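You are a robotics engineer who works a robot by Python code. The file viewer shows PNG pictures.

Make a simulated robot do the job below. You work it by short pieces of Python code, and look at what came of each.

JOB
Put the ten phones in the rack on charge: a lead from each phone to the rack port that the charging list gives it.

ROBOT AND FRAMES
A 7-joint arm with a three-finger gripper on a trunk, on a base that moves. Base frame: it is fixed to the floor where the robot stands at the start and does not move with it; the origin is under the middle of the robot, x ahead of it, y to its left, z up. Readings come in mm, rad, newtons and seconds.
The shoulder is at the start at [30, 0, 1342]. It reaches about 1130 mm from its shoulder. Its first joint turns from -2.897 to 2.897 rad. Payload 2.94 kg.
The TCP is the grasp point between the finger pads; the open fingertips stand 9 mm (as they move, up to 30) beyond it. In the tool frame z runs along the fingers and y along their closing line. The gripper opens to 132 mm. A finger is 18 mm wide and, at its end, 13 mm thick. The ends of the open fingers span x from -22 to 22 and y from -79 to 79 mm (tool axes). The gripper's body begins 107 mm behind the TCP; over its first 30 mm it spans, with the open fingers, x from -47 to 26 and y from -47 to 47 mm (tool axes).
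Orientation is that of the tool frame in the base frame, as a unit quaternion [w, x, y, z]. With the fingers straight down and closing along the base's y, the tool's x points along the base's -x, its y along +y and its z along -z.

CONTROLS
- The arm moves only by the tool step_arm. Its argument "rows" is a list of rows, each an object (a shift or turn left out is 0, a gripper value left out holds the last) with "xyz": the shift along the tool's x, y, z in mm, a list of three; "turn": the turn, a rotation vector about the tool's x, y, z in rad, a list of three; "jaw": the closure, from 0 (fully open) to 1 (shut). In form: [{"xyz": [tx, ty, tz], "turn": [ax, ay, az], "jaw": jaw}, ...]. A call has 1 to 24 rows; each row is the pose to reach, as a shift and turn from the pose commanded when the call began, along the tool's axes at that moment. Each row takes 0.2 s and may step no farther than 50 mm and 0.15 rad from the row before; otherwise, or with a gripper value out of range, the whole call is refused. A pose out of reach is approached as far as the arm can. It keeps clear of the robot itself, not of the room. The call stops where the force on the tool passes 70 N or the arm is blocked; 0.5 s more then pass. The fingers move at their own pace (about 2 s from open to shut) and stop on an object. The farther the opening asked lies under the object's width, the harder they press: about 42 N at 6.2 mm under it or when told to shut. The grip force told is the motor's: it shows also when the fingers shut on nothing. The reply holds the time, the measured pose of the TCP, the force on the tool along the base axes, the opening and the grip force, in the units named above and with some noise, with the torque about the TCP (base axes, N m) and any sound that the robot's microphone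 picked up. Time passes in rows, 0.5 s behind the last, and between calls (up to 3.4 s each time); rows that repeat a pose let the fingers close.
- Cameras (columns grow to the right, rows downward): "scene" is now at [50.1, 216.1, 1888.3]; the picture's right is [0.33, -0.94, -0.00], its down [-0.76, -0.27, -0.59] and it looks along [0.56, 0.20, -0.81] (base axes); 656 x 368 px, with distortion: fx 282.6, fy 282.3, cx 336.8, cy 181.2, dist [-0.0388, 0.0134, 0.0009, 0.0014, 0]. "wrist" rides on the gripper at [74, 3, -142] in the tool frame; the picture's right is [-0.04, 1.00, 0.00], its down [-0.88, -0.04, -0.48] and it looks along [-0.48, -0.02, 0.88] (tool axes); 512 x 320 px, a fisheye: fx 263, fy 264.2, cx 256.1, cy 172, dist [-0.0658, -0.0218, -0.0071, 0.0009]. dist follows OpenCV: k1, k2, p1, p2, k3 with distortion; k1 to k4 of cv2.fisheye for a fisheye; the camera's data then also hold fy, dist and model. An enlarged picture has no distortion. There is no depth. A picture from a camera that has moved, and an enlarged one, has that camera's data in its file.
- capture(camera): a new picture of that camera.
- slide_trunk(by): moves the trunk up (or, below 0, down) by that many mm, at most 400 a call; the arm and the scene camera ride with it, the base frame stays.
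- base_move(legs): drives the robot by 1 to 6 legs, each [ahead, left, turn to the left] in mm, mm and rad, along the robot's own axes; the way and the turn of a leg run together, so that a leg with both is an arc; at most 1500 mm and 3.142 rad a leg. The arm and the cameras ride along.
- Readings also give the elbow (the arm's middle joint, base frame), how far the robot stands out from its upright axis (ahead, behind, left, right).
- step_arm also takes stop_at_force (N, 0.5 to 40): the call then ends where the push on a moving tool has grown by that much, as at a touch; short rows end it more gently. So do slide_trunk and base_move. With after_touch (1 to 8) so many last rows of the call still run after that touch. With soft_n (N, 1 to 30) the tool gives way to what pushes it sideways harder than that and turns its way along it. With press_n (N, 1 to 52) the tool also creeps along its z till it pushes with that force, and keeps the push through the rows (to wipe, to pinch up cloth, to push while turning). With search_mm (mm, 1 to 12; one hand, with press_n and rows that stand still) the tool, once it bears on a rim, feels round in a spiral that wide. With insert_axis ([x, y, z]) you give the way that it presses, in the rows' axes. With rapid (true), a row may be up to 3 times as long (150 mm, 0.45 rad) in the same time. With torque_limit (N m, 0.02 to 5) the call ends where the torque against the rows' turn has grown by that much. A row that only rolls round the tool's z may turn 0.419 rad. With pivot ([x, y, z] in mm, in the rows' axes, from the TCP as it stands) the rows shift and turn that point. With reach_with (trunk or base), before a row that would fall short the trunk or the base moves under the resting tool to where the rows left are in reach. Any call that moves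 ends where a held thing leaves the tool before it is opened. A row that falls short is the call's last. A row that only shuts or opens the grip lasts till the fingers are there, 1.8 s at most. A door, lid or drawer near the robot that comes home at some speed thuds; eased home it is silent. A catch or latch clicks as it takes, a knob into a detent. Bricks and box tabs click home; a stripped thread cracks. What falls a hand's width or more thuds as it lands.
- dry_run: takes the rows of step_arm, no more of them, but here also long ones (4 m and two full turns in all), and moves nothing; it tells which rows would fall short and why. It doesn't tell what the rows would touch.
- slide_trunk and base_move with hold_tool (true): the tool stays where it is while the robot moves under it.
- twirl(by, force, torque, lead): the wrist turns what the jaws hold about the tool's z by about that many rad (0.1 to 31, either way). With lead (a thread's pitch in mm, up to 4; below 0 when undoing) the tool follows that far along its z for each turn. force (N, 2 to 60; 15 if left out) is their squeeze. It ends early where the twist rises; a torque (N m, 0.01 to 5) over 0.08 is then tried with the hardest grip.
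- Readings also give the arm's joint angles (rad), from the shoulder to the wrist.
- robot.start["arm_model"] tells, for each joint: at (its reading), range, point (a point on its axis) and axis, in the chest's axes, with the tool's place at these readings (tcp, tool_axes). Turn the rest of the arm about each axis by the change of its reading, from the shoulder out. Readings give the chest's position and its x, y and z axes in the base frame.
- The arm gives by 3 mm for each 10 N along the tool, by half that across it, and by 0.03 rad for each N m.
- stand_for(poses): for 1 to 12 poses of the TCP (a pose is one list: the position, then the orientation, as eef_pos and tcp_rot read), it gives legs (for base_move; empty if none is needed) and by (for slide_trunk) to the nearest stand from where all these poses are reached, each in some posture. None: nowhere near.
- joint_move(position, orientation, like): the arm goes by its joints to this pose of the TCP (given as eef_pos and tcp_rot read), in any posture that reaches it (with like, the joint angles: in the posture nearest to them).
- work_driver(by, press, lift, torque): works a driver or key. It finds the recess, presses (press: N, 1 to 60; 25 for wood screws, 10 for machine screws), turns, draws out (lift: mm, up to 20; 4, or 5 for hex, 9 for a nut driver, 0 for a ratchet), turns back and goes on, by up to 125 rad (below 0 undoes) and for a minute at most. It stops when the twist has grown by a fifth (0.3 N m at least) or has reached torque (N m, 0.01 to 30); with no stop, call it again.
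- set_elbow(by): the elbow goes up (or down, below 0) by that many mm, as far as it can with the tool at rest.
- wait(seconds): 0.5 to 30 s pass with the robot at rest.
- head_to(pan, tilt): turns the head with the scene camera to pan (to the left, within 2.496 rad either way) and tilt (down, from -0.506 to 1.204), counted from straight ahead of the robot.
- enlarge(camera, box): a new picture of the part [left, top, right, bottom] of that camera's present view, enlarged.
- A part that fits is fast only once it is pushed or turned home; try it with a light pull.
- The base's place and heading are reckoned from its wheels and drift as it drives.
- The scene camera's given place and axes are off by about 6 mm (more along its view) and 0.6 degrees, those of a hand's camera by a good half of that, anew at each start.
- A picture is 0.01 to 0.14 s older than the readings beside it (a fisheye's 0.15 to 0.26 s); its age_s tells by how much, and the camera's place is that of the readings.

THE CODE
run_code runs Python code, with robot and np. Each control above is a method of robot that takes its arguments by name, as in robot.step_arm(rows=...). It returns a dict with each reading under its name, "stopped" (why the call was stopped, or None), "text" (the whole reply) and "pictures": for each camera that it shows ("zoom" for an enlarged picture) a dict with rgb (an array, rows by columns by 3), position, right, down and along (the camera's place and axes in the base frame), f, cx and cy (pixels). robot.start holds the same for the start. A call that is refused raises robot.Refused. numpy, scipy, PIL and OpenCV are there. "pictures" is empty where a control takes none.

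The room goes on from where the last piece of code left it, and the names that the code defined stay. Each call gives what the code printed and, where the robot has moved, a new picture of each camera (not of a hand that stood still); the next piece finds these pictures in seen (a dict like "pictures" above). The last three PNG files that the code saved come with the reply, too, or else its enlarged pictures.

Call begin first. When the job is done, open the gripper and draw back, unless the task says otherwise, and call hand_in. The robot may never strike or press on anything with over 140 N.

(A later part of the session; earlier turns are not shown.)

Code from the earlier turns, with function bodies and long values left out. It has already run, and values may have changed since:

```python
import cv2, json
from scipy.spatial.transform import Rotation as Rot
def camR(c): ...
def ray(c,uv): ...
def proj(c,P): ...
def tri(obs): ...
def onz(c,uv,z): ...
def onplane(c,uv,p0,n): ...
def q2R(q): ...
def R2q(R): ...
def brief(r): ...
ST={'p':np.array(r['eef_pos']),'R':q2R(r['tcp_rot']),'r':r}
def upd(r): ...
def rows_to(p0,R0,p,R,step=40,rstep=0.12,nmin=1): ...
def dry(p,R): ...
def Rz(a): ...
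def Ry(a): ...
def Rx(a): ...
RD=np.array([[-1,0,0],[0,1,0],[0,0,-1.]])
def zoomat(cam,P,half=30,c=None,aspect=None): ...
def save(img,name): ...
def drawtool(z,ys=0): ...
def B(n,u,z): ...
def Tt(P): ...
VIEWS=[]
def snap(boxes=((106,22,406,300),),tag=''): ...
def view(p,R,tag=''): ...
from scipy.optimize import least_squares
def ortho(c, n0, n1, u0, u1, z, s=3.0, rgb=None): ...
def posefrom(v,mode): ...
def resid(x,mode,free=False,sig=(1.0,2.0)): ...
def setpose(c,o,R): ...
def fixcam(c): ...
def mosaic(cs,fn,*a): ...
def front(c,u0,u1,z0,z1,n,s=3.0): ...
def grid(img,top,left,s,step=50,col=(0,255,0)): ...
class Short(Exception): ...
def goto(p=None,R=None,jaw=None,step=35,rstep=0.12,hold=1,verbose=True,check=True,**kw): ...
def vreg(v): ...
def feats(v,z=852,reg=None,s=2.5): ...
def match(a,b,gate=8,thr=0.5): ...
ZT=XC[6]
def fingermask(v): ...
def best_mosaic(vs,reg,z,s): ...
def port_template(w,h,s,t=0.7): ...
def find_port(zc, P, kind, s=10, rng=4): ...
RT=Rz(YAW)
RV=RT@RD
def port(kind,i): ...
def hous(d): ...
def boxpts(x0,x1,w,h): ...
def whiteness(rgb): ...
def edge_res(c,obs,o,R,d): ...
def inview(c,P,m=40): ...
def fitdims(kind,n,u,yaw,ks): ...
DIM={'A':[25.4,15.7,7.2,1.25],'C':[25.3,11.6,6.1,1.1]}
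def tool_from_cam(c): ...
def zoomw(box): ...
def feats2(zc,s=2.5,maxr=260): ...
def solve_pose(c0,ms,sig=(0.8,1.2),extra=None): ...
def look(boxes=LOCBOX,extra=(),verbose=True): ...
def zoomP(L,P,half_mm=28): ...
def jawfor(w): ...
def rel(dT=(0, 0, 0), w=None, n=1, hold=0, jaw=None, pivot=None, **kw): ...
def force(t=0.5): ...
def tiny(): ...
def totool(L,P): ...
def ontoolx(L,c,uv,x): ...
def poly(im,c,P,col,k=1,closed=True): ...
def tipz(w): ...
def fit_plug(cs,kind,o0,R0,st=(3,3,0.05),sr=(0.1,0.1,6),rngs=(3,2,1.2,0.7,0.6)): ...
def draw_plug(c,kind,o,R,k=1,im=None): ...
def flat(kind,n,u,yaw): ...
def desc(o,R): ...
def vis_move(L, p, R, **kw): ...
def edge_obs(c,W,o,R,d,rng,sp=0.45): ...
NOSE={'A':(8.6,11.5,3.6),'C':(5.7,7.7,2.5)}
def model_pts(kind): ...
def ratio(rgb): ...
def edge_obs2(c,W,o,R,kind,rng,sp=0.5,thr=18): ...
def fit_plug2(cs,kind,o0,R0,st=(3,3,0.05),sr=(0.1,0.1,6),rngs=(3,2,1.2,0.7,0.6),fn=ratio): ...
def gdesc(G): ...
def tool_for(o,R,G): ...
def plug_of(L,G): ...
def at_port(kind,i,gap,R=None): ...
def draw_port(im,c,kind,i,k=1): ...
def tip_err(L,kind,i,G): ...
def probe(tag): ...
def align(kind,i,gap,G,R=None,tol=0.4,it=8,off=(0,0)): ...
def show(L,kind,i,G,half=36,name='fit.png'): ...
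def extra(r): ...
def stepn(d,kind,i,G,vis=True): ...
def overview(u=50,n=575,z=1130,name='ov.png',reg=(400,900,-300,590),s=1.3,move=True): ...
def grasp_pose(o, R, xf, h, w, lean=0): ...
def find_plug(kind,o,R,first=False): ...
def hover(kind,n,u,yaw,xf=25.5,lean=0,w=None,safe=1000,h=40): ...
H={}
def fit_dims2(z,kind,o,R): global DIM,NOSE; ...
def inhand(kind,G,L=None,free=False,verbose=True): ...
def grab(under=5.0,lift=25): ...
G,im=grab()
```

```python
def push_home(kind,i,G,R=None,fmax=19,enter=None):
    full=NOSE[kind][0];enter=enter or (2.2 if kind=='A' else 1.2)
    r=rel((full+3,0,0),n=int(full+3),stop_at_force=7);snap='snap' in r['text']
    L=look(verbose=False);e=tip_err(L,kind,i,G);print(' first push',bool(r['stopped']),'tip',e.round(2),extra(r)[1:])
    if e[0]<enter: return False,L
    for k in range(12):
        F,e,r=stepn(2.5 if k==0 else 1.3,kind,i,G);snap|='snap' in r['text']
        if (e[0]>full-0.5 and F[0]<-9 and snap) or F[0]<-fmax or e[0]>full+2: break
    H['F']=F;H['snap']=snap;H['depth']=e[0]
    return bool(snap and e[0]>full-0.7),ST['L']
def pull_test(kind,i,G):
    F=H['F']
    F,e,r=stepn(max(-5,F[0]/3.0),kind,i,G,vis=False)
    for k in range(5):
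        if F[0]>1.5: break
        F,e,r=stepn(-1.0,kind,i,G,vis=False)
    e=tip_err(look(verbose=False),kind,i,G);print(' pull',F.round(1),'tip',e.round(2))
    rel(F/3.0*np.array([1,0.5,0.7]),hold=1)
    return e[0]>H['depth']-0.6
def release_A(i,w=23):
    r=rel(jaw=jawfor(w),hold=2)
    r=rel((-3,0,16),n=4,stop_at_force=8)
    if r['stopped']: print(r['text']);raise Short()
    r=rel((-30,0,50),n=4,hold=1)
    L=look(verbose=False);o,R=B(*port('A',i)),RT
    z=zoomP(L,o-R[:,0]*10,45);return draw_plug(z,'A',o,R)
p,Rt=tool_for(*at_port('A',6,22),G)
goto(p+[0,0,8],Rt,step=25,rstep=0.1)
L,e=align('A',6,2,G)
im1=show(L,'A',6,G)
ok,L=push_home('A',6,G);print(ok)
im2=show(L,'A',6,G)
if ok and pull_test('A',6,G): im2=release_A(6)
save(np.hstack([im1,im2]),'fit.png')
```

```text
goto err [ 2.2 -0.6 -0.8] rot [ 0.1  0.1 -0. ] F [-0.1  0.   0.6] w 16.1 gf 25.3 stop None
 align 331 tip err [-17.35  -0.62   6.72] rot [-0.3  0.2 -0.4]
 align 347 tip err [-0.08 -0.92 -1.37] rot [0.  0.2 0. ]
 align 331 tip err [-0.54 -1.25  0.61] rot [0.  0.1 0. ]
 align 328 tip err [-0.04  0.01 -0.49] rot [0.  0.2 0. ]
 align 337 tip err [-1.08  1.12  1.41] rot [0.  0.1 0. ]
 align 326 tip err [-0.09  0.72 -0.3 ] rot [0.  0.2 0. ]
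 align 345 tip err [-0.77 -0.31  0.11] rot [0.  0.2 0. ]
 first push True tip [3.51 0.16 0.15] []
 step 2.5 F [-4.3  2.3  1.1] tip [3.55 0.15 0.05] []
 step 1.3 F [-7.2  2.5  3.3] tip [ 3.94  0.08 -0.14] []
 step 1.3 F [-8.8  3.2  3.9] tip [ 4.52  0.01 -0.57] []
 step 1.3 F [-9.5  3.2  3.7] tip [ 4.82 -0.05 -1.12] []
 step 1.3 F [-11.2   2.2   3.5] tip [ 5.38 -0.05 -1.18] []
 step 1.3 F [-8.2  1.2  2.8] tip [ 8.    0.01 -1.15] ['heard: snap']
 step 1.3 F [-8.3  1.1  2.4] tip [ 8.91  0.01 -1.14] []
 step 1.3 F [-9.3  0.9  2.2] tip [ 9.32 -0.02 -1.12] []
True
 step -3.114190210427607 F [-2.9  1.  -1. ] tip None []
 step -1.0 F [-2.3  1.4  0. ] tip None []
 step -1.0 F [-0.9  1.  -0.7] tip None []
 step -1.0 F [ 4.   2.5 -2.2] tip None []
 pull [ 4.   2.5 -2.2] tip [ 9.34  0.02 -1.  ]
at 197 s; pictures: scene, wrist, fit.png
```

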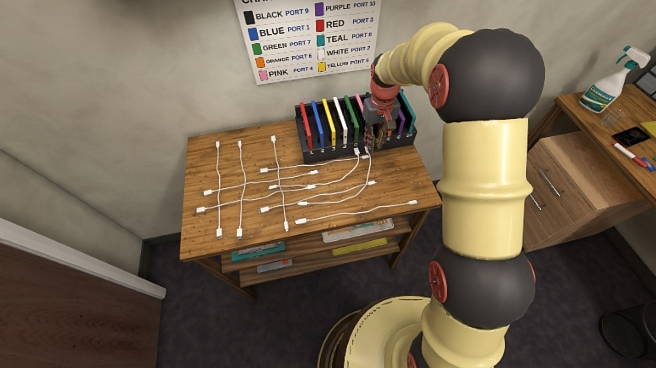

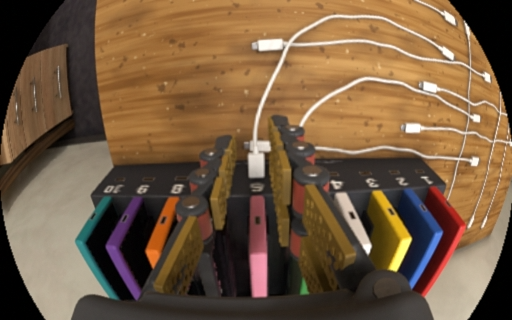

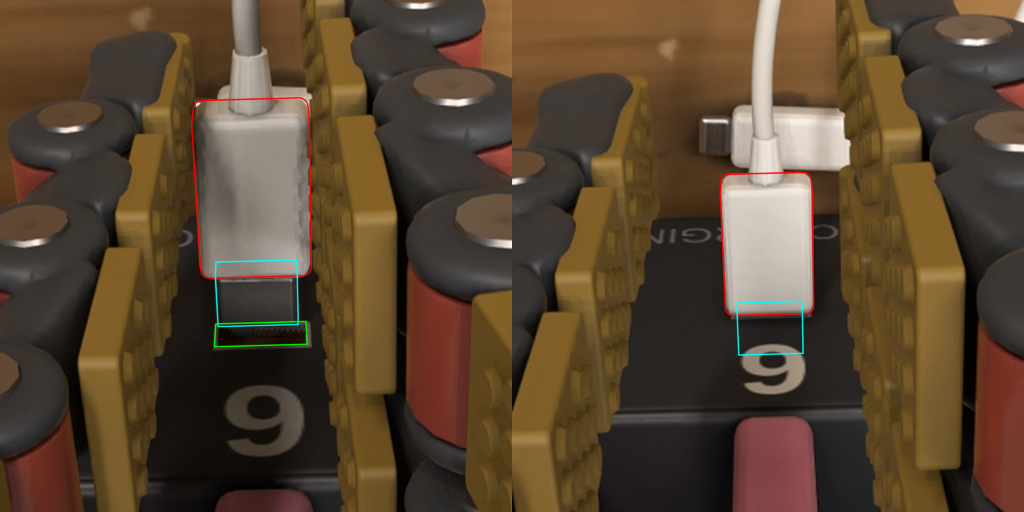

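```python
im=hover('C',463,-197,-92,xf=27.5,lean=9,h=14)
dd=fit_dims2(H['z'],'C',H['o'],H['R'])
save(im,'fit.png')
```

```text
plug pos [ 464.   -195.24  854.79] yaw -92.3 pitch -0.0 roll -0.0 113 / 141 loc 158
dims change [-0.18 -0.01 -0.1   0.1   0.42  0.38  0.32] 0.023895312618318818
at 203 s; pictures: scene, wrist, fit.png
```

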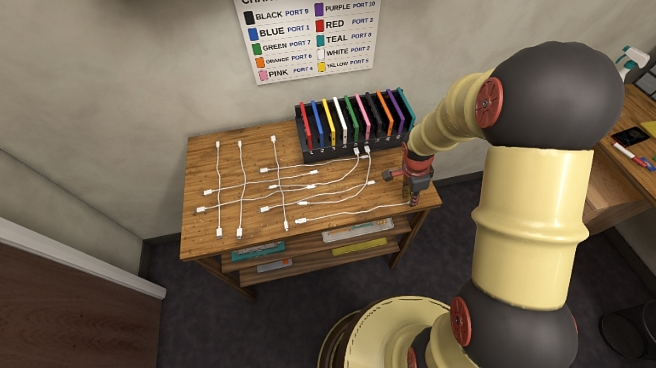

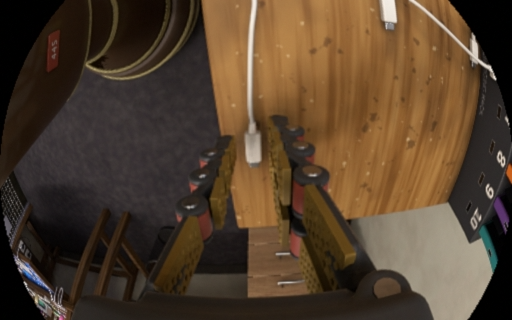

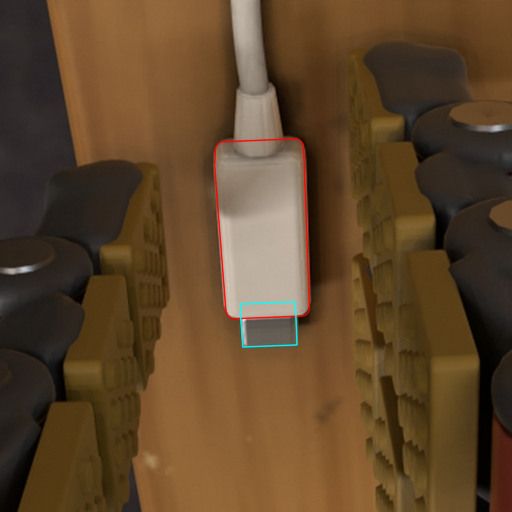

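```python
DIM['C']=[25.4,12.0,6.2,1.1];NOSE['C']=(6.05,8.0,2.5)
def grab(under=5.0,lift=25,narrow=None,press=0.0):
    kind,o,R,xf,lean,w,L=[H[k] for k in('kind','o','R','xf','lean','w','L')]
    assert H['info']['good']>60
    p,Rg=grasp_pose(o,R,xf,11,w,lean)
    if np.linalg.norm(p-L['p'])>8:
        vis_move(L,p,Rg,n=3,hold=2);L,z,o,R,info=find_plug(kind,o,R)
    p,Rg=grasp_pose(o,R,xf,3,w,lean)
    d=p-L['p'];assert np.linalg.norm(d[:2])<5.5
    r=vis_move(L,p,Rg,n=5,hold=2,stop_at_force=6)
    if r['stopped']: print('early touch',r['stopped'])
    for k in range(4):
        L,z,o,R,info=find_plug(kind,o,R);p,Rg=grasp_pose(o,R,xf,3,w,lean);d=Tt(p-L['p'])
        if np.linalg.norm(d[:2])<0.9: break
        rel((d[0]*.85,d[1]*.85,0),hold=2)
    if narrow: rel(jaw=jawfor(DIM[kind][1]+narrow),hold=2)
    r=rel((0,0,-7),n=7,stop_at_force=3)
    if not r['stopped']: print('no touch')
    if press: rel((0,0,-press),hold=1)
    r=rel(jaw=jawfor(DIM[kind][1]-under),hold=3)
    L=look(verbose=False);z=zoomP(L,o-R[:,0]*10)
    o,R,info=fit_plug2([z],kind,o+[0,0,0.2],R,st=(3,3,0.1),sr=(0.3,0.6,6),rngs=(3,2,1,0.6))
    G=(totool(L,o),L['R'].T@R);low=min((L['p']+L['R']@[x,0,tipz(r['gripper_width'])])[2] for x in(-20,20))-ZT
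    print(' closed w',r['gripper_width'],'gf',r['gripper_force'],'F',r.get('mean force'),'tips over table',round(low,2),gdesc(G),info['good'],'/',info['n'])
    im1=draw_plug(z,kind,o,R)
    r=rel((0,0,lift),n=4,hold=2);print(' lifted w',r['gripper_width'],'gf',r['gripper_force'],extra(r))
    G,im2,info=inhand(kind,G);H['G']=G
    return G,np.hstack([im1,im2])
G,im=grab(narrow=4,press=0.8);save(im,'fit.png')
G2,im2,info=inhand('C',G,free=True)
```

```text
plug pos [ 463.98 -195.2   854.79] yaw -92.3 pitch -0.0 roll 0.0 111 / 140 loc 129
 closed w 12.1 gf 24.9 F [0.04, -0.21, 1.31] tips over table 0.49 G [-27.4   -0.43  31.18] rot [ 0.3  8.9 -0.9] 89 / 140
 lifted w 12.1 gf 24.9 []
 inhand G [-27.33  -0.45  31.17] rot [ 0.4  8.8 -0.9] 100 / 140
 inhand G [-27.87  -0.45  32.03] rot [ 0.9  7.8 -0.9] 115 / 141
at 211 s; pictures: scene, wrist, fit.png
```

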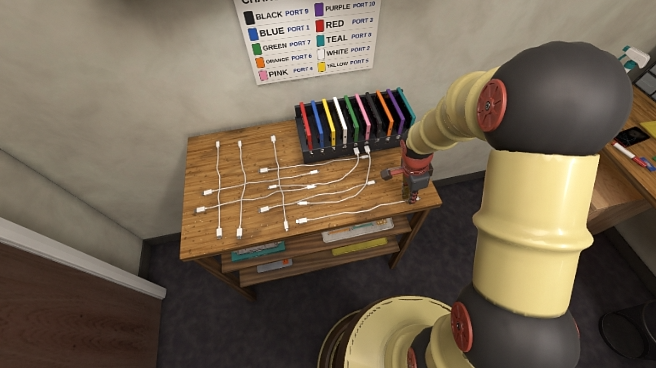

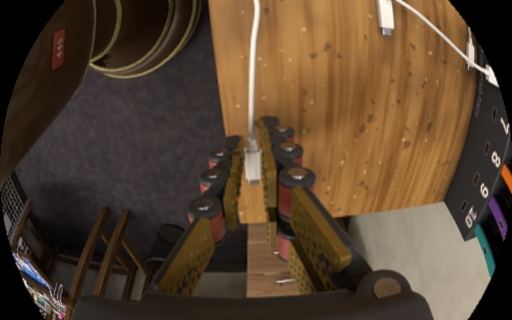

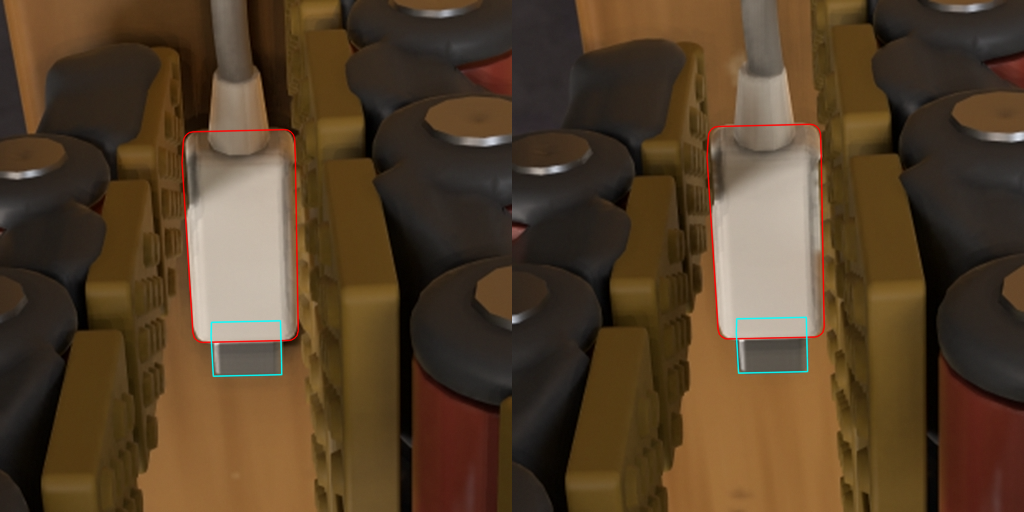

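```python
G=(np.array([-27.38,-0.44,31.17]),RD@Rot.from_rotvec(np.radians([0.3,8.8,-0.9])).as_matrix())
RCR=RT@Rx(90);RCL=RT@Rx(-90)
p,Rt=tool_for(B(510,-140,980),RT@Rz(-45),G);goto(p,Rt,step=25,rstep=0.1)
p,Rt=tool_for(B(570,-110,1000),RT@Rx(20),G);goto(p,Rt,step=25,rstep=0.1)
p,Rt=tool_for(*at_port('C',6,80,RCR),G);print(Tt(p),dry(p+[0,0,20],Rt))
goto(p+[0,0,20],Rt,step=25,rstep=0.1);print(ST['r']['text'])
r=upd(robot.head_to(pan=0.0,tilt=0.95))
```

```text
goto err [1.4 0.2 0.8] rot [-0.1 -0.2 -0.3] F [ 0.1 -0.4  0.1] w 12.1 gf 25.0 stop None
goto err [-0.9 -0.9 -0.4] rot [ 0.3 -0.1  0.3] F [-0.2 -0.4 -0.1] w 12.1 gf 24.5 stop None
[ 581.145 -113.563  964.126] every row is in reach
goto err [-2.3  0.4  0.2] rot [-0.4  0.  -0.1] F [ 0.8  0.1 -0.3] w 12.1 gf 24.1 stop None
time: 220.5
eef_pos: [589.2, 26.1, 984.3]
tcp_rot: [-0.023, -0.035, 0.71, 0.703]
contact_force: [0.7, 0.3, -0.3]
wrist_torque: [0.01, -0.01, 0.02]
gripper_width: 12.1
gripper_force: 24.1
joint angles: [0.394, 0.801, 0.384, 1.436, 1.143, 1.791, -1.124]
elbow: [385.0, -150.2, 1329.0]
joints allow a turn about the tool's z of: [4.014, -1.92]
trunk travel left (down, up): [-192.0, 348.0]
robot x, y, heading: [-1.2, -0.1, 0.003]
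stands out: [667.0, 270.0, 270.0, 291.0]
chest position: [5.1, -1.1, 1126.5]
chest axes: [[1.0, 0.0, -0.0056], [0.0, 1.0, 0.0007], [0.0056, -0.0007, 1.0]]
head pan, tilt: [-0.002, 0.998]
at 222 s; pictures: scene, wrist
```

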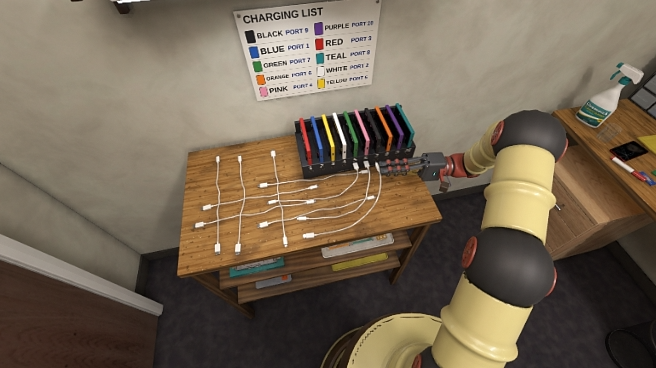

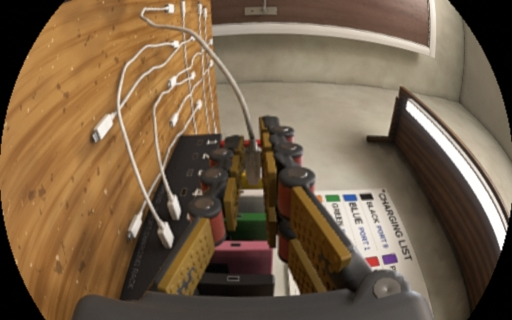

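```python
p,Rt=tool_for(*at_port('C',6,25,RCR),G);goto(p,Rt,step=15)
BOXV=[(185,10,325,150),(85,30,205,150),(305,30,425,150)]
BOXR=[(20,140,130,270),(30,50,150,170),(110,50,210,160)]
BOXL=[(382,140,492,270),(362,50,482,170),(302,30,412,140)]
def look(boxes=None,verbose=True):
    rr=robot.capture(camera='wrist');c=fixcam(rr['pictures']['wrist'])
    if boxes is None:
        s=c['right'][2];boxes=BOXV if abs(s)<0.6 else (BOXR if s>0 else BOXL)
    zs=[setpose(zoomw(b),c['position'],camR(c)) for b in boxes]
    ms=sum([feats2(z) for z in zs],[])
    (o,R),ninl,x=solve_pose(c,ms)
    c=setpose(c,o,R);p,Rt=tool_from_cam(c)
    L=dict(c=c,z=[setpose(z,o,R) for z in zs],p=p,R=Rt,n=ninl,x=x)
    if verbose: print('loc',ninl,'/',len(ms),'corr',x.round(1),'tcp',Tt(p).round(2),'reading-vis',Tt(ST['p']-p).round(1))
    ST['L']=L;return L
for k in range(2):
    L=look();print(tip_err(L,'C',6,G))
o,R=plug_of(L,G);z=zoomP(L,o+R[:,0]*14,40);im=draw_plug(z,'C',o,R)
for i in (5,6,7): draw_port(im,z,'C',i)
Q,sc,oo=find_port(z,port('C',6),'C');print(Q-port('C',6),sc)
zs=zoomat('scene',B(680,-190,964),half=30)
save(np.hstack([im,cv2.resize(zs['rgb'],(900,512))]),'fit.png')
```

```text
goto err [ 2.5  0.6 -0.2] rot [ 0.1 -0.1 -0.3] F [-0.8 -0.  -0.3] w 12.1 gf 24.3 stop None
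loc 166 / 171 corr [-0.7 -1.   0.9  1.3  0.8 -0.6] tcp [ 637.75 -114.04  965.13] reading-vis [ 0.9  1.1 -1.2]
[-23.298  -0.615   1.098]
loc 151 / 162 corr [-0.7 -1.   0.9  1.2  0.8 -0.7] tcp [ 637.74 -114.05  965.15] reading-vis [ 0.9  1.1 -1.3]
[-23.302  -0.626   1.115]
[ 0.   -0.3   0.05] 0.9822177290916443
at 223 s; pictures: scene, wrist, fit.png
```

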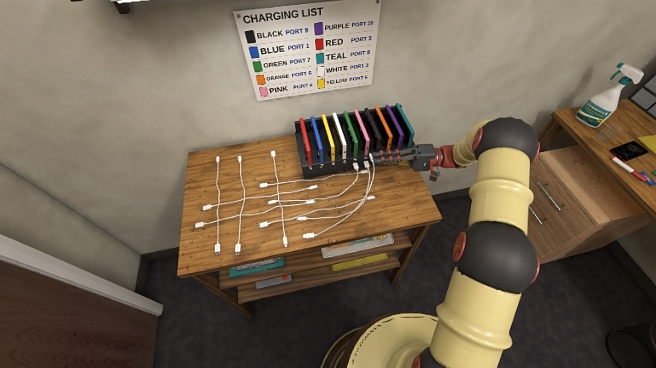

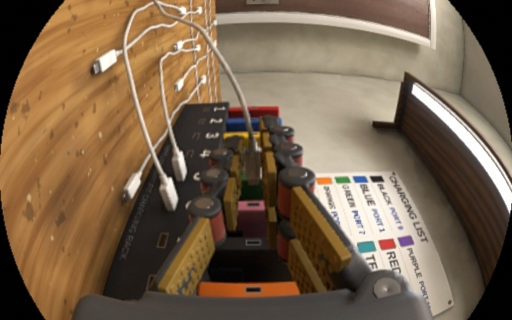

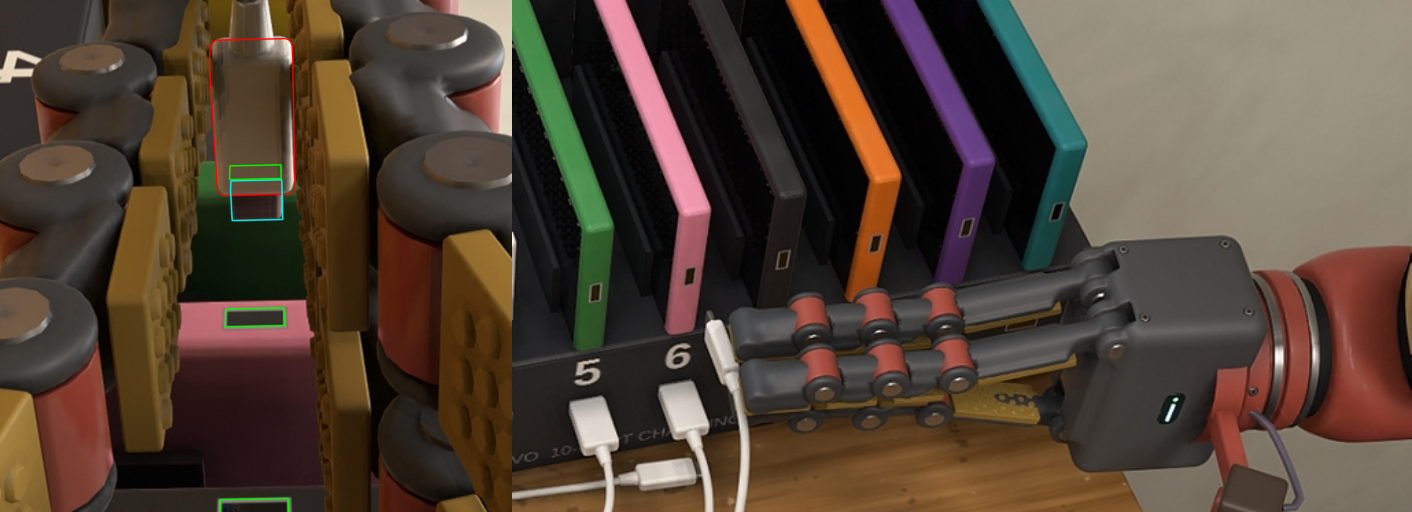

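```python
L,e=align('C',6,2,G,RCR,tol=0.35)
im1=show(L,'C',6,G,half=26)
r=rel((7,0,0),n=7,stop_at_force=5);print(extra(r))
F=force();L=look();print('F',F,'tip',tip_err(L,'C',6,G))
im2=show(L,'C',6,G,half=26)
zs=zoomat('scene',B(690,-110,964),half=16)
save(np.hstack([im1,im2,cv2.resize(zs['rgb'],(900,512))[:,200:700]]),'fit.png')
```

```text
align 168 tip err [-21.29  -0.6    1.08] rot [ 0.1 -0.1 -0.2]
 align 134 tip err [ 0.94 -1.04 -0.55] rot [ 0.1 -0.1 -0.1]
 align 131 tip err [0.02 0.78 0.2 ] rot [ 0.1 -0.  -0.2]
 align 127 tip err [-0.95  0.02  0.16] rot [ 0.1 -0.1 -0.2]
["stopped in row 7: the force on the tool changed by as much as was asked; the commanded pose now lies on the row's line, as far along as the tool got"]
loc 124 / 136 corr [ 0.6 -0.1  0.7  0.9  0.7 -0. ] tcp [ 661.65 -112.82  964.55] reading-vis [-1.4  1.3 -0.7]
F [-2.04   0.411 -0.58 ] tip [0.525 0.721 0.486]
at 228 s; pictures: scene, wrist, fit.png
```

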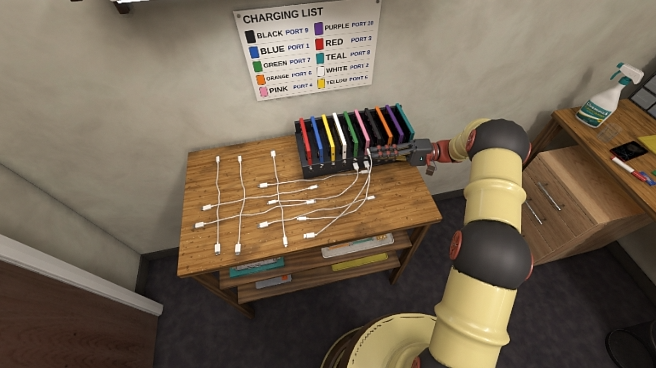

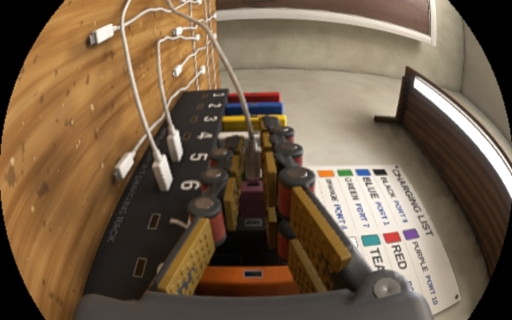

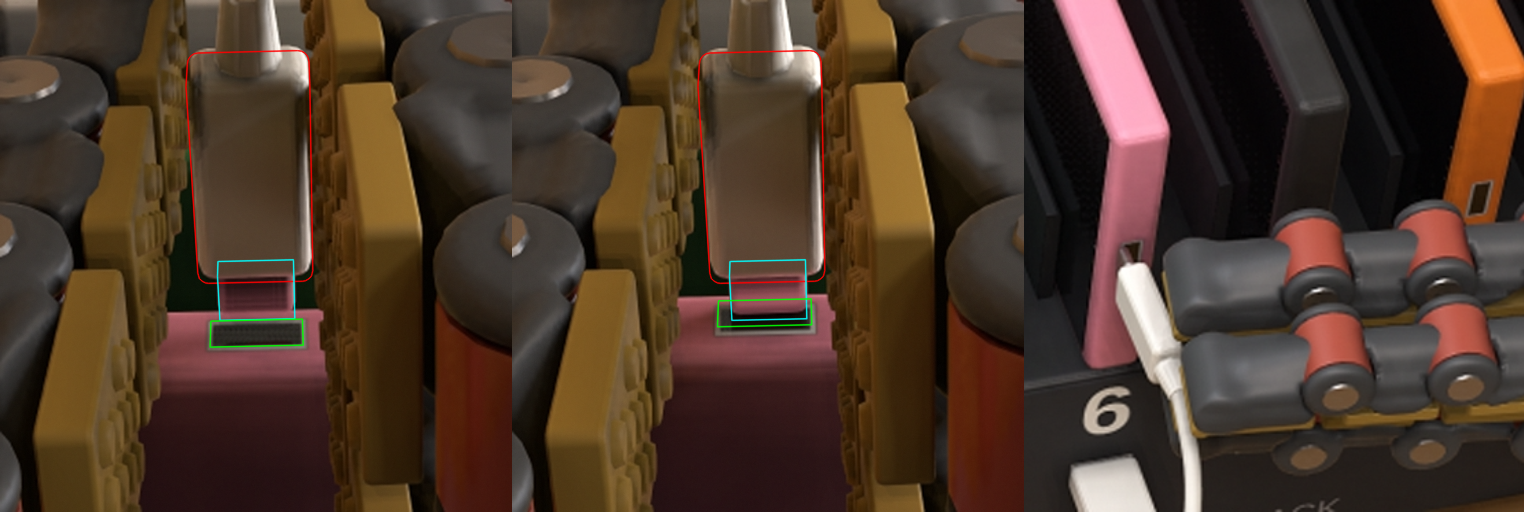

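```python
r=rel((0,-1.0,-0.3),n=2,hold=3);L=look();print('F',Tt(r['mean force']),'tip',tip_err(L,'C',6,G))
im1=show(L,'C',6,G,half=26)
r=rel((4,0,0),n=6,stop_at_force=5);print(extra(r))
F=force();L=look();print('F',F,'tip',tip_err(L,'C',6,G))
im2=show(L,'C',6,G,half=26)
zs=zoomat('scene',B(690,-110,964),half=16)
save(np.hstack([im1,im2,cv2.resize(zs['rgb'],(900,512))[:,200:700]]),'fit.png')
```

```text
loc 125 / 137 corr [ 0.6 -1.6  0.1 -0.5 -1.4 -0.2] tcp [ 662.15 -113.83  964.86] reading-vis [-0.8  1.1 -1.2]
F [-2.508  0.689 -0.8  ] tip [ 1.    -0.261  0.768]
["stopped in row 6: the force on the tool changed by as much as was asked; the commanded pose now lies on the row's line, as far along as the tool got"]
loc 123 / 142 corr [ 0.7 -1.1  0.   0.4  0.5 -1.4] tcp [ 664.94 -114.65  964.29] reading-vis [0.2 1.6 0. ]
F [-2.4    0.159 -1.81 ] tip [ 3.656 -0.891  0.181]
at 232 s; pictures: scene, wrist, fit.png
```

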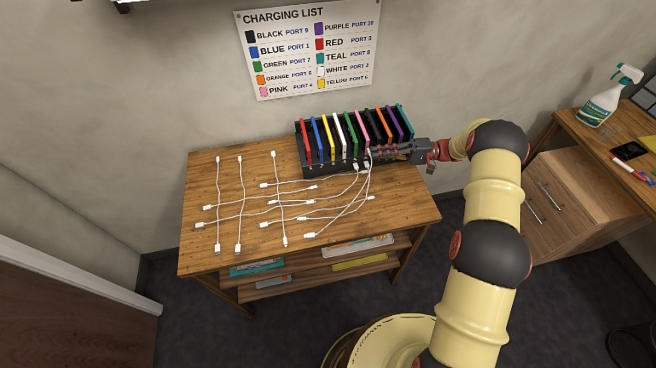

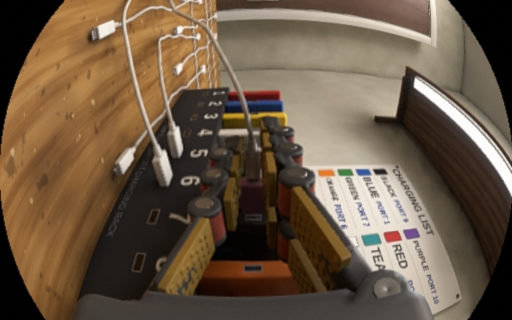

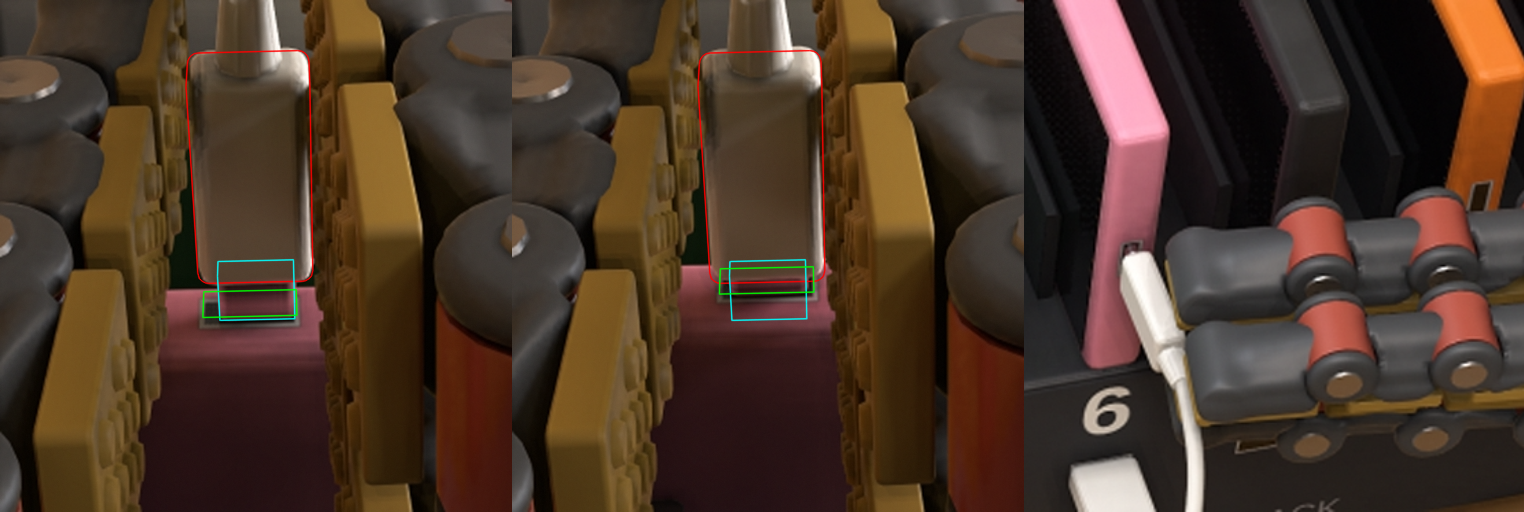

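```python
snap=False
for k in range(10):
    F,e,r=stepn(1.2,'C',6,G);snap|='snap' in r['text']
    if (snap and F[0]<-9 and e[0]>6.3) or F[0]<-17 or e[0]>8.5: break
L=ST['L'];im2=show(L,'C',6,G,half=26)
zs=zoomat('scene',B(690,-110,964),half=16)
save(np.hstack([im2,cv2.resize(zs['rgb'],(900,512))[:,200:700]]),'fit.png')
```

```text
step 1.2 F [-4.5  0.4 -1.4] tip [ 3.63 -0.92  0.24] []
 step 1.2 F [-7.1  0.1 -0.8] tip [ 3.64 -1.15  0.14] []
 step 1.2 F [-6.   0.1 -0.4] tip [ 5.95 -0.83  0.1 ] ['heard: snap']
 step 1.2 F [-6.1  0.8 -0.4] tip [ 6.66 -1.01  0.1 ] []
 step 1.2 F [-10.6   0.1  -0.4] tip [ 6.85 -0.64  0.15] []
at 236 s; pictures: scene, wrist, fit.png
```

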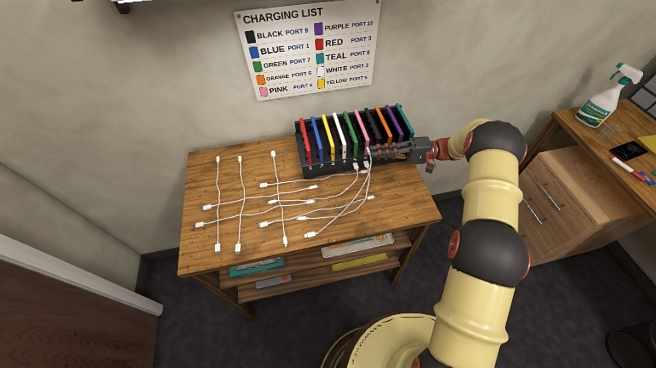

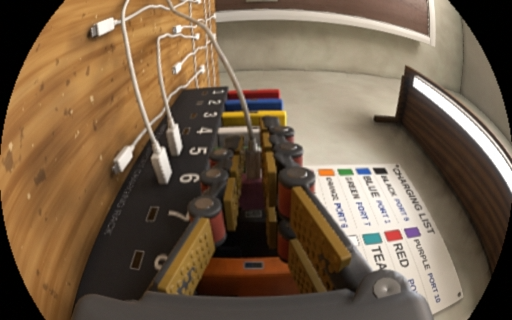

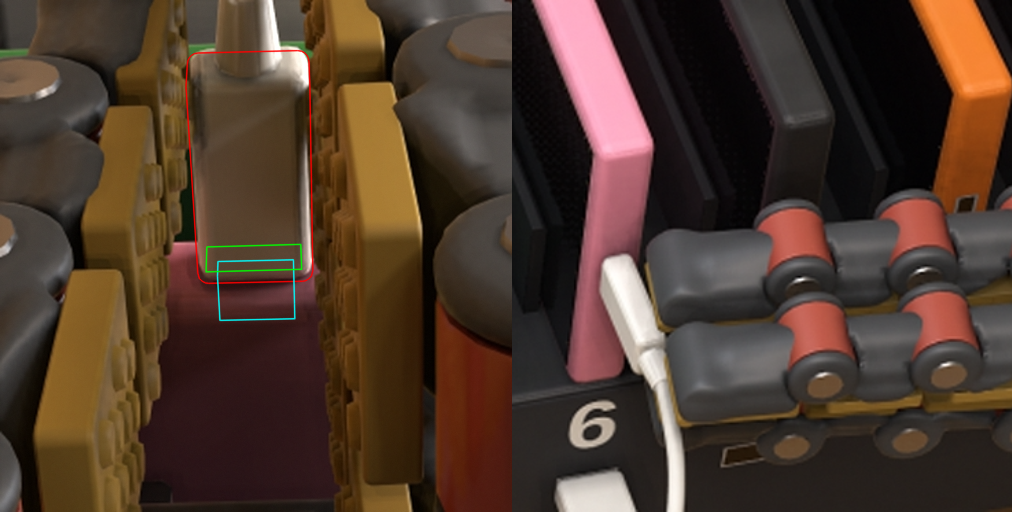

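```python
def ease(kind,i,G):
    F=force()
    for k in range(4):
        if F[0]>-1.5: break
        F,e,r=stepn(max(-3,F[0]/3.6),kind,i,G,vis=False)
    return F
def release_C(i,side):
    # side: -1 hand on the right, +1 hand on the left
    r=rel(jaw=jawfor(20),hold=2)
    r=rel((-3,14*side,0),n=4,stop_at_force=8)
    if r['stopped']: print(r['text']);raise Short()
    r=rel((-25,25*side,10),n=3,hold=2)
    L=look(verbose=False);o,R=B(*(port('C',i)+[0.7,0,0])),(RCR if side<0 else RCL)
    z=zoomP(L,o-R[:,0]*10,40);return draw_plug(z,'C',o,R)
def upright(side,u=None):
    q=Tt(ST['p']);u=q[1] if u is None else u
    goto(B(610,q[1],1040),verbose=False,step=20)
    goto(B(590,u,1070),RV,verbose=False)
print(ease('C',6,G))
im=release_C(6,-1)
upright(-1)
zs=zoomat('scene',B(690,-90,964),half=16)
save(im,'fit.png')
im=overview(u=60,z=1120)
```

```text
step -3 F [-0.5  0.3 -0.9] tip None []
[-0.472  0.258 -0.9  ]
at 249 s; pictures: scene, wrist, fit.png, ov.png
```

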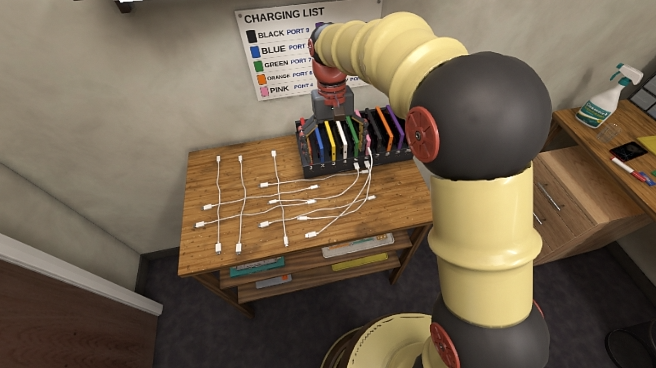

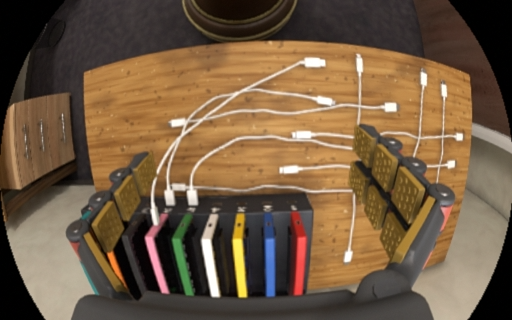

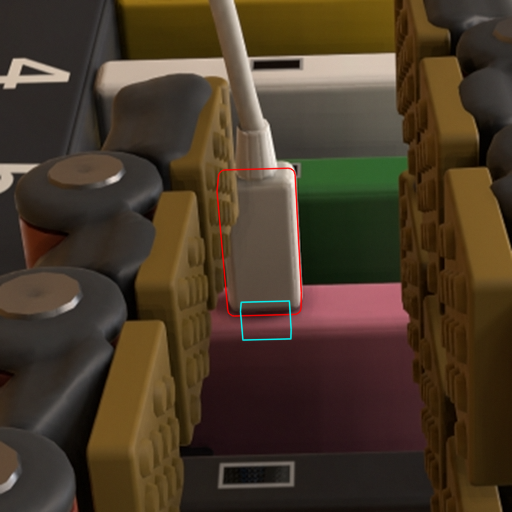

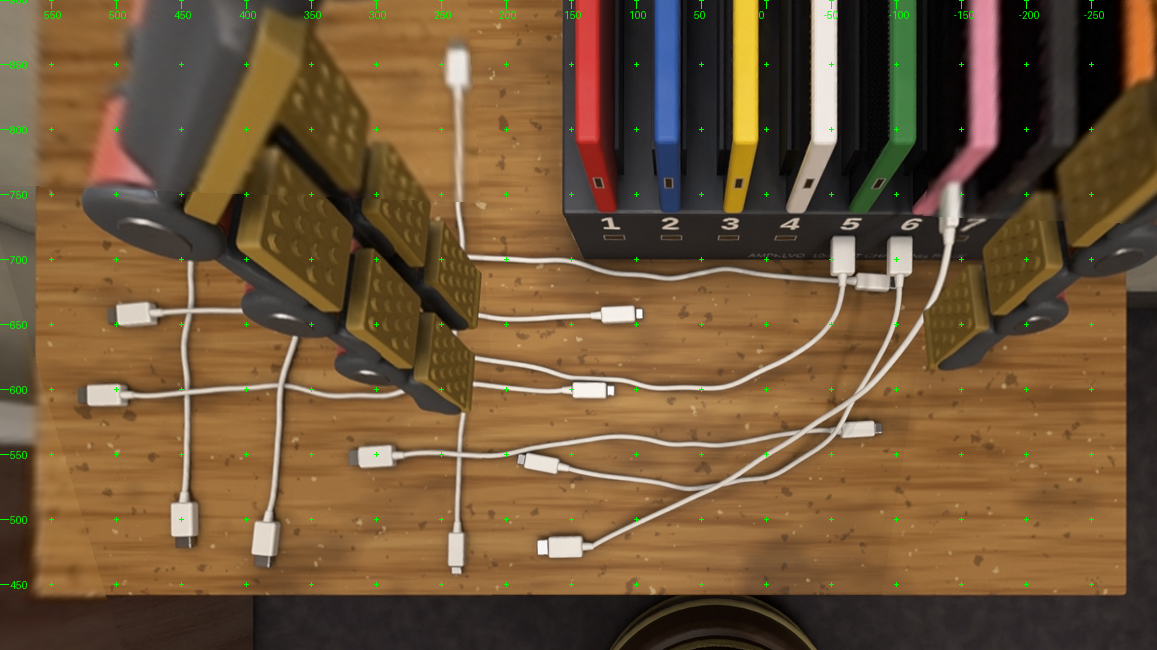

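```python
im=hover('A',479,168,90,h=16,safe=1040)
save(im,'fit.png')
```

```text
plug pos [477.6  167.08 855.28] yaw 91.0 pitch 0.0 roll -0.0 171 / 179 loc 29
at 254 s; pictures: scene, wrist, fit.png
```

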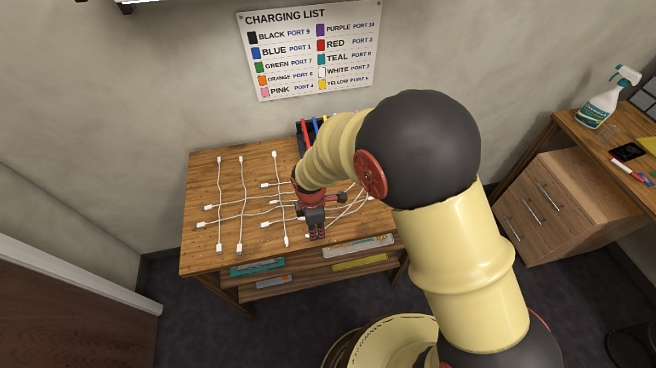

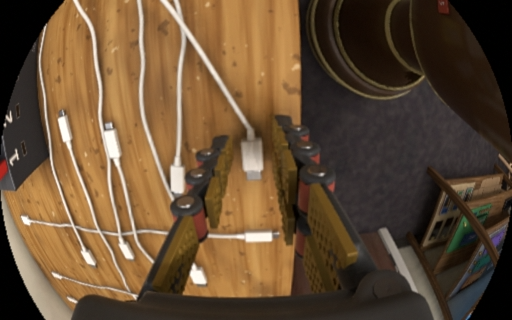

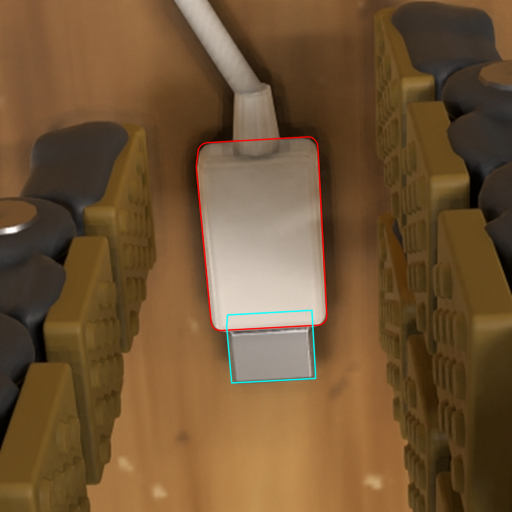

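```python
L=look()
for z in L['z']: print(len(feats2(z)))
rr=robot.capture(camera='wrist');c=fixcam(rr['pictures']['wrist'])
print(c['right'],Tt(c['position']))
a=mosaic([L['c']]+L['z'],ortho,430,620,-20,190,ZT,2.5)
b=best_mosaic([VIEWS[i] for i in (0,1,6,13,17)],(430,620,-20,190),ZT,2.5)
save(np.hstack([grid(a,620,190,2.5,20),grid(b,620,190,2.5,20)]),'fit.png')
```

```text
loc 32 / 33 corr [-0.2 -1.7  0.8 -0.7  0.  -1.3] tcp [476.98 141.87 896.05] reading-vis [0.4 1.6 0.7]
4
22
0
[-0.981 -0.195  0.003] [ 472.602   70.811 1038.921]
at 254 s; pictures: fit.png
```

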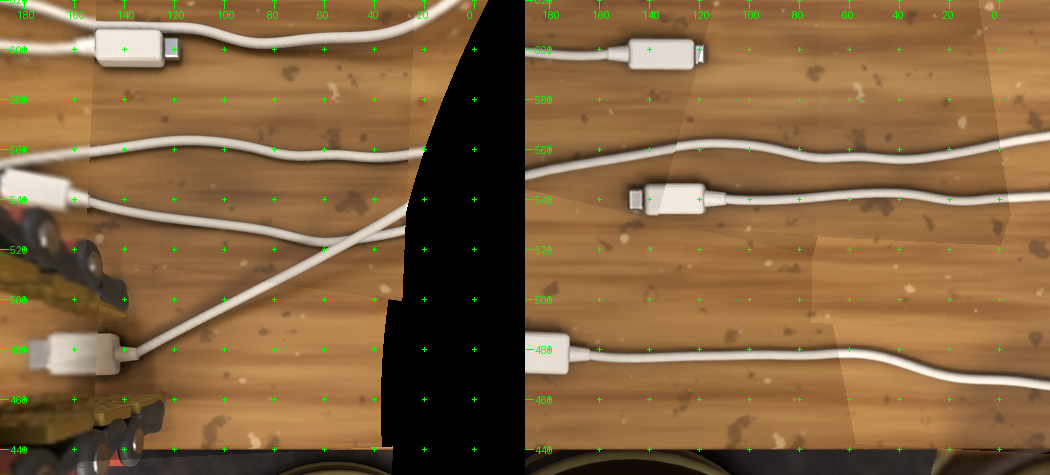

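```python
def look(boxes=None,verbose=True):
    rr=robot.capture(camera='wrist');c=fixcam(rr['pictures']['wrist']);more=[]
    if boxes is None:
        s=c['right'][2];boxes=BOXV if abs(s)<0.6 else (BOXR if s>0 else BOXL)
        if abs(s)<0.6: more=[(50,130,180,270),(332,130,462,270)]
    zs=[setpose(zoomw(b),c['position'],camR(c)) for b in boxes]
    ms=sum([feats2(z) for z in zs],[])
    if len(ms)<80:
        z2=[setpose(zoomw(b),c['position'],camR(c)) for b in more];zs+=z2;ms+=sum([feats2(z) for z in z2],[])
    (o,R),ninl,x=solve_pose(c,ms,sig=(2.0,3.0))
    c=setpose(c,o,R);p,Rt=tool_from_cam(c)
    L=dict(c=c,z=[setpose(z,o,R) for z in zs],p=p,R=Rt,n=ninl,x=x)
    if verbose: print('loc',ninl,'/',len(ms),'corr',x.round(1),'tcp',Tt(p).round(2),'reading-vis',Tt(ST['p']-p).round(1))
    ST['L']=L;return L
H['L'],H['z'],H['o'],H['R'],H['info']=find_plug('A',H['o'],H['R'])
G,im=grab(narrow=4,lift=20);save(im,'fit.png')
p,Rt=tool_for(B(540,110,915),RT@Rz(60),G);goto(p,Rt,step=20,rstep=0.1)
p,Rt=tool_for(B(610,30,915),RT@Rz(15),G);goto(p,Rt,step=20,rstep=0.1)
```

```text
plug pos [477.65 167.18 855.27] yaw 91.0 pitch 0.0 roll -0.0 167 / 179 loc 94
 plug pos [477.65 167.25 855.27] yaw 91.0 pitch 0.0 roll -0.0 163 / 174 loc 63
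 plug pos [477.6  167.33 855.27] yaw 91.0 pitch 0.0 roll -0.0 163 / 174 loc 82
 closed w 15.9 gf 25.8 F [-0.04, 0.26, 0.17] tips over table 0.42 G [-26.51  -0.17  23.63] rot [-0.1  0.1 -0.4] 132 / 175
 lifted w 15.9 gf 26.2 []
 inhand G [-26.51  -0.18  23.7 ] rot [-0.1  0.3 -0.3] 124 / 174
goto err [ 0.7  0.8 -0.3] rot [ 0.1 -0.3 -0.2] F [-0.5  0.   1.1] w 15.9 gf 26.4 stop None
goto err [-0.1 -1.6 -1.2] rot [-0.2  0.   0.1] F [-0.2  0.1 -0.1] w 15.9 gf 26.2 stop None
at 266 s; pictures: scene, wrist, fit.png
```

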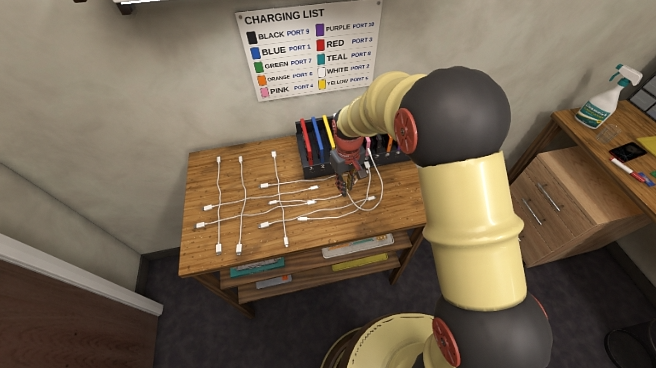

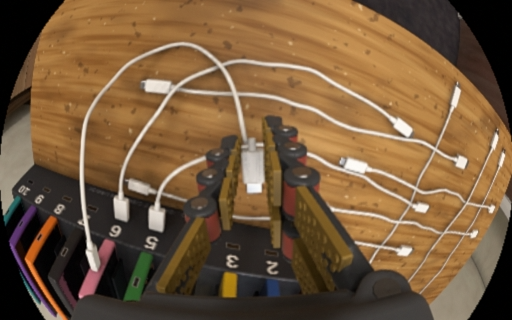

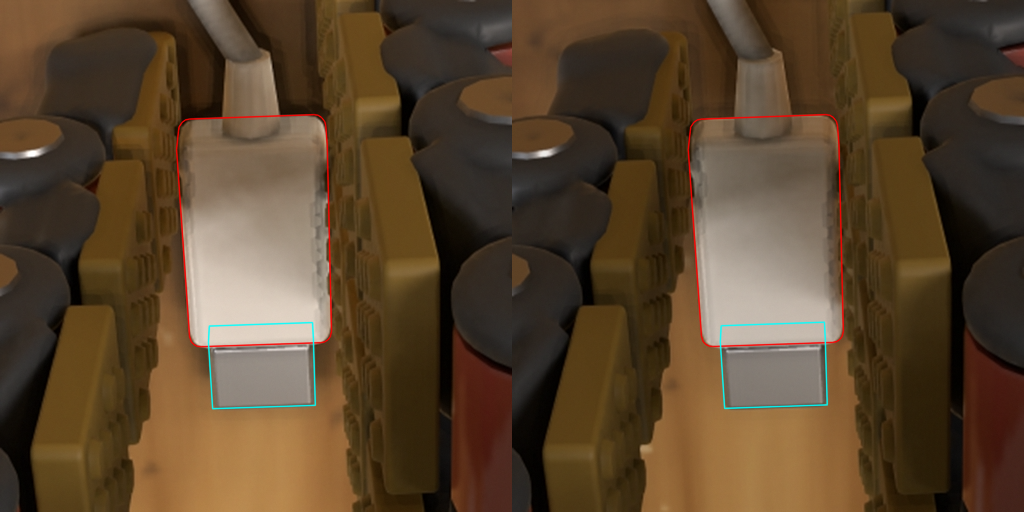

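```python
def insert_A(i,G):
    G,im0,info=inhand('A',G)
    p,Rt=tool_for(*at_port('A',i,14),G)
    goto(p+[0,0,6],Rt,step=20,rstep=0.1,verbose=False)
    for off in [(0,0),(0,0.5),(0,-0.5),(0.6,0),(-0.6,0)]:
        L,e=align('A',i,2,G,tol=0.5,off=off)
        im1=show(L,'A',i,G,name=None)
        ok,L=push_home('A',i,G)
        if ok or tip_err(L,'A',i,G)[0]>2.2: break
        rel((-3,0,0),n=2)
    im2=show(L,'A',i,G,name=None);done=False
    if ok and pull_test('A',i,G): im2=release_A(i);done=True
    print('A',i,'done' if done else 'NOT DONE')
    save(np.hstack([im1,im2]),'fit.png');return done
insert_A(4,G)
```

```text
inhand G [-26.61  -0.11  23.66] rot [-0.1 -0.1 -0.2] 120 / 169
 align 156 tip err [-10.99  -0.83   9.49] rot [ 0.2 -0.1  0.3]
 align 169 tip err [ 0.29  1.46 -2.05] rot [ 0.2 -0.1  0.3]
 align 158 tip err [ 0.94  0.04 -1.1 ] rot [ 0.2 -0.1  0.3]
 align 157 tip err [-0.07  0.32  0.82] rot [ 0.2 -0.1  0.3]
 align 148 tip err [ 0.02 -0.74  0.69] rot [ 0.2 -0.1  0.3]
 align 146 tip err [-0.81  0.34 -0.19] rot [ 0.2 -0.1  0.3]
 first push True tip [ 4.27  0.17 -0.19] []
 step 2.5 F [-5.7  1.2  3.7] tip [ 4.3   0.15 -0.22] []
 step 1.3 F [-7.7  0.4  4.4] tip [ 4.52  0.28 -0.58] []
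 step 1.3 F [-9.4  1.7  3.8] tip [ 5.1   0.27 -1.29] []
 step 1.3 F [-9.1  3.2  3.2] tip [ 7.32  0.16 -1.42] []
 step 1.3 F [-8.4  1.3  2.9] tip [ 9.06  0.21 -1.37] ['heard: snap']
 step 1.3 F [-9.4  2.2  1.2] tip [ 9.5   0.2  -1.37] []
 step -3.1358802363850935 F [-1.5  1.2 -1.6] tip None []
 step -1.0 F [ 2.8  2.9 -4. ] tip None []
 pull [ 2.8  2.9 -4. ] tip [ 9.5   0.14 -1.15]
A 4 done
at 287 s; pictures: scene, wrist, fit.png
```

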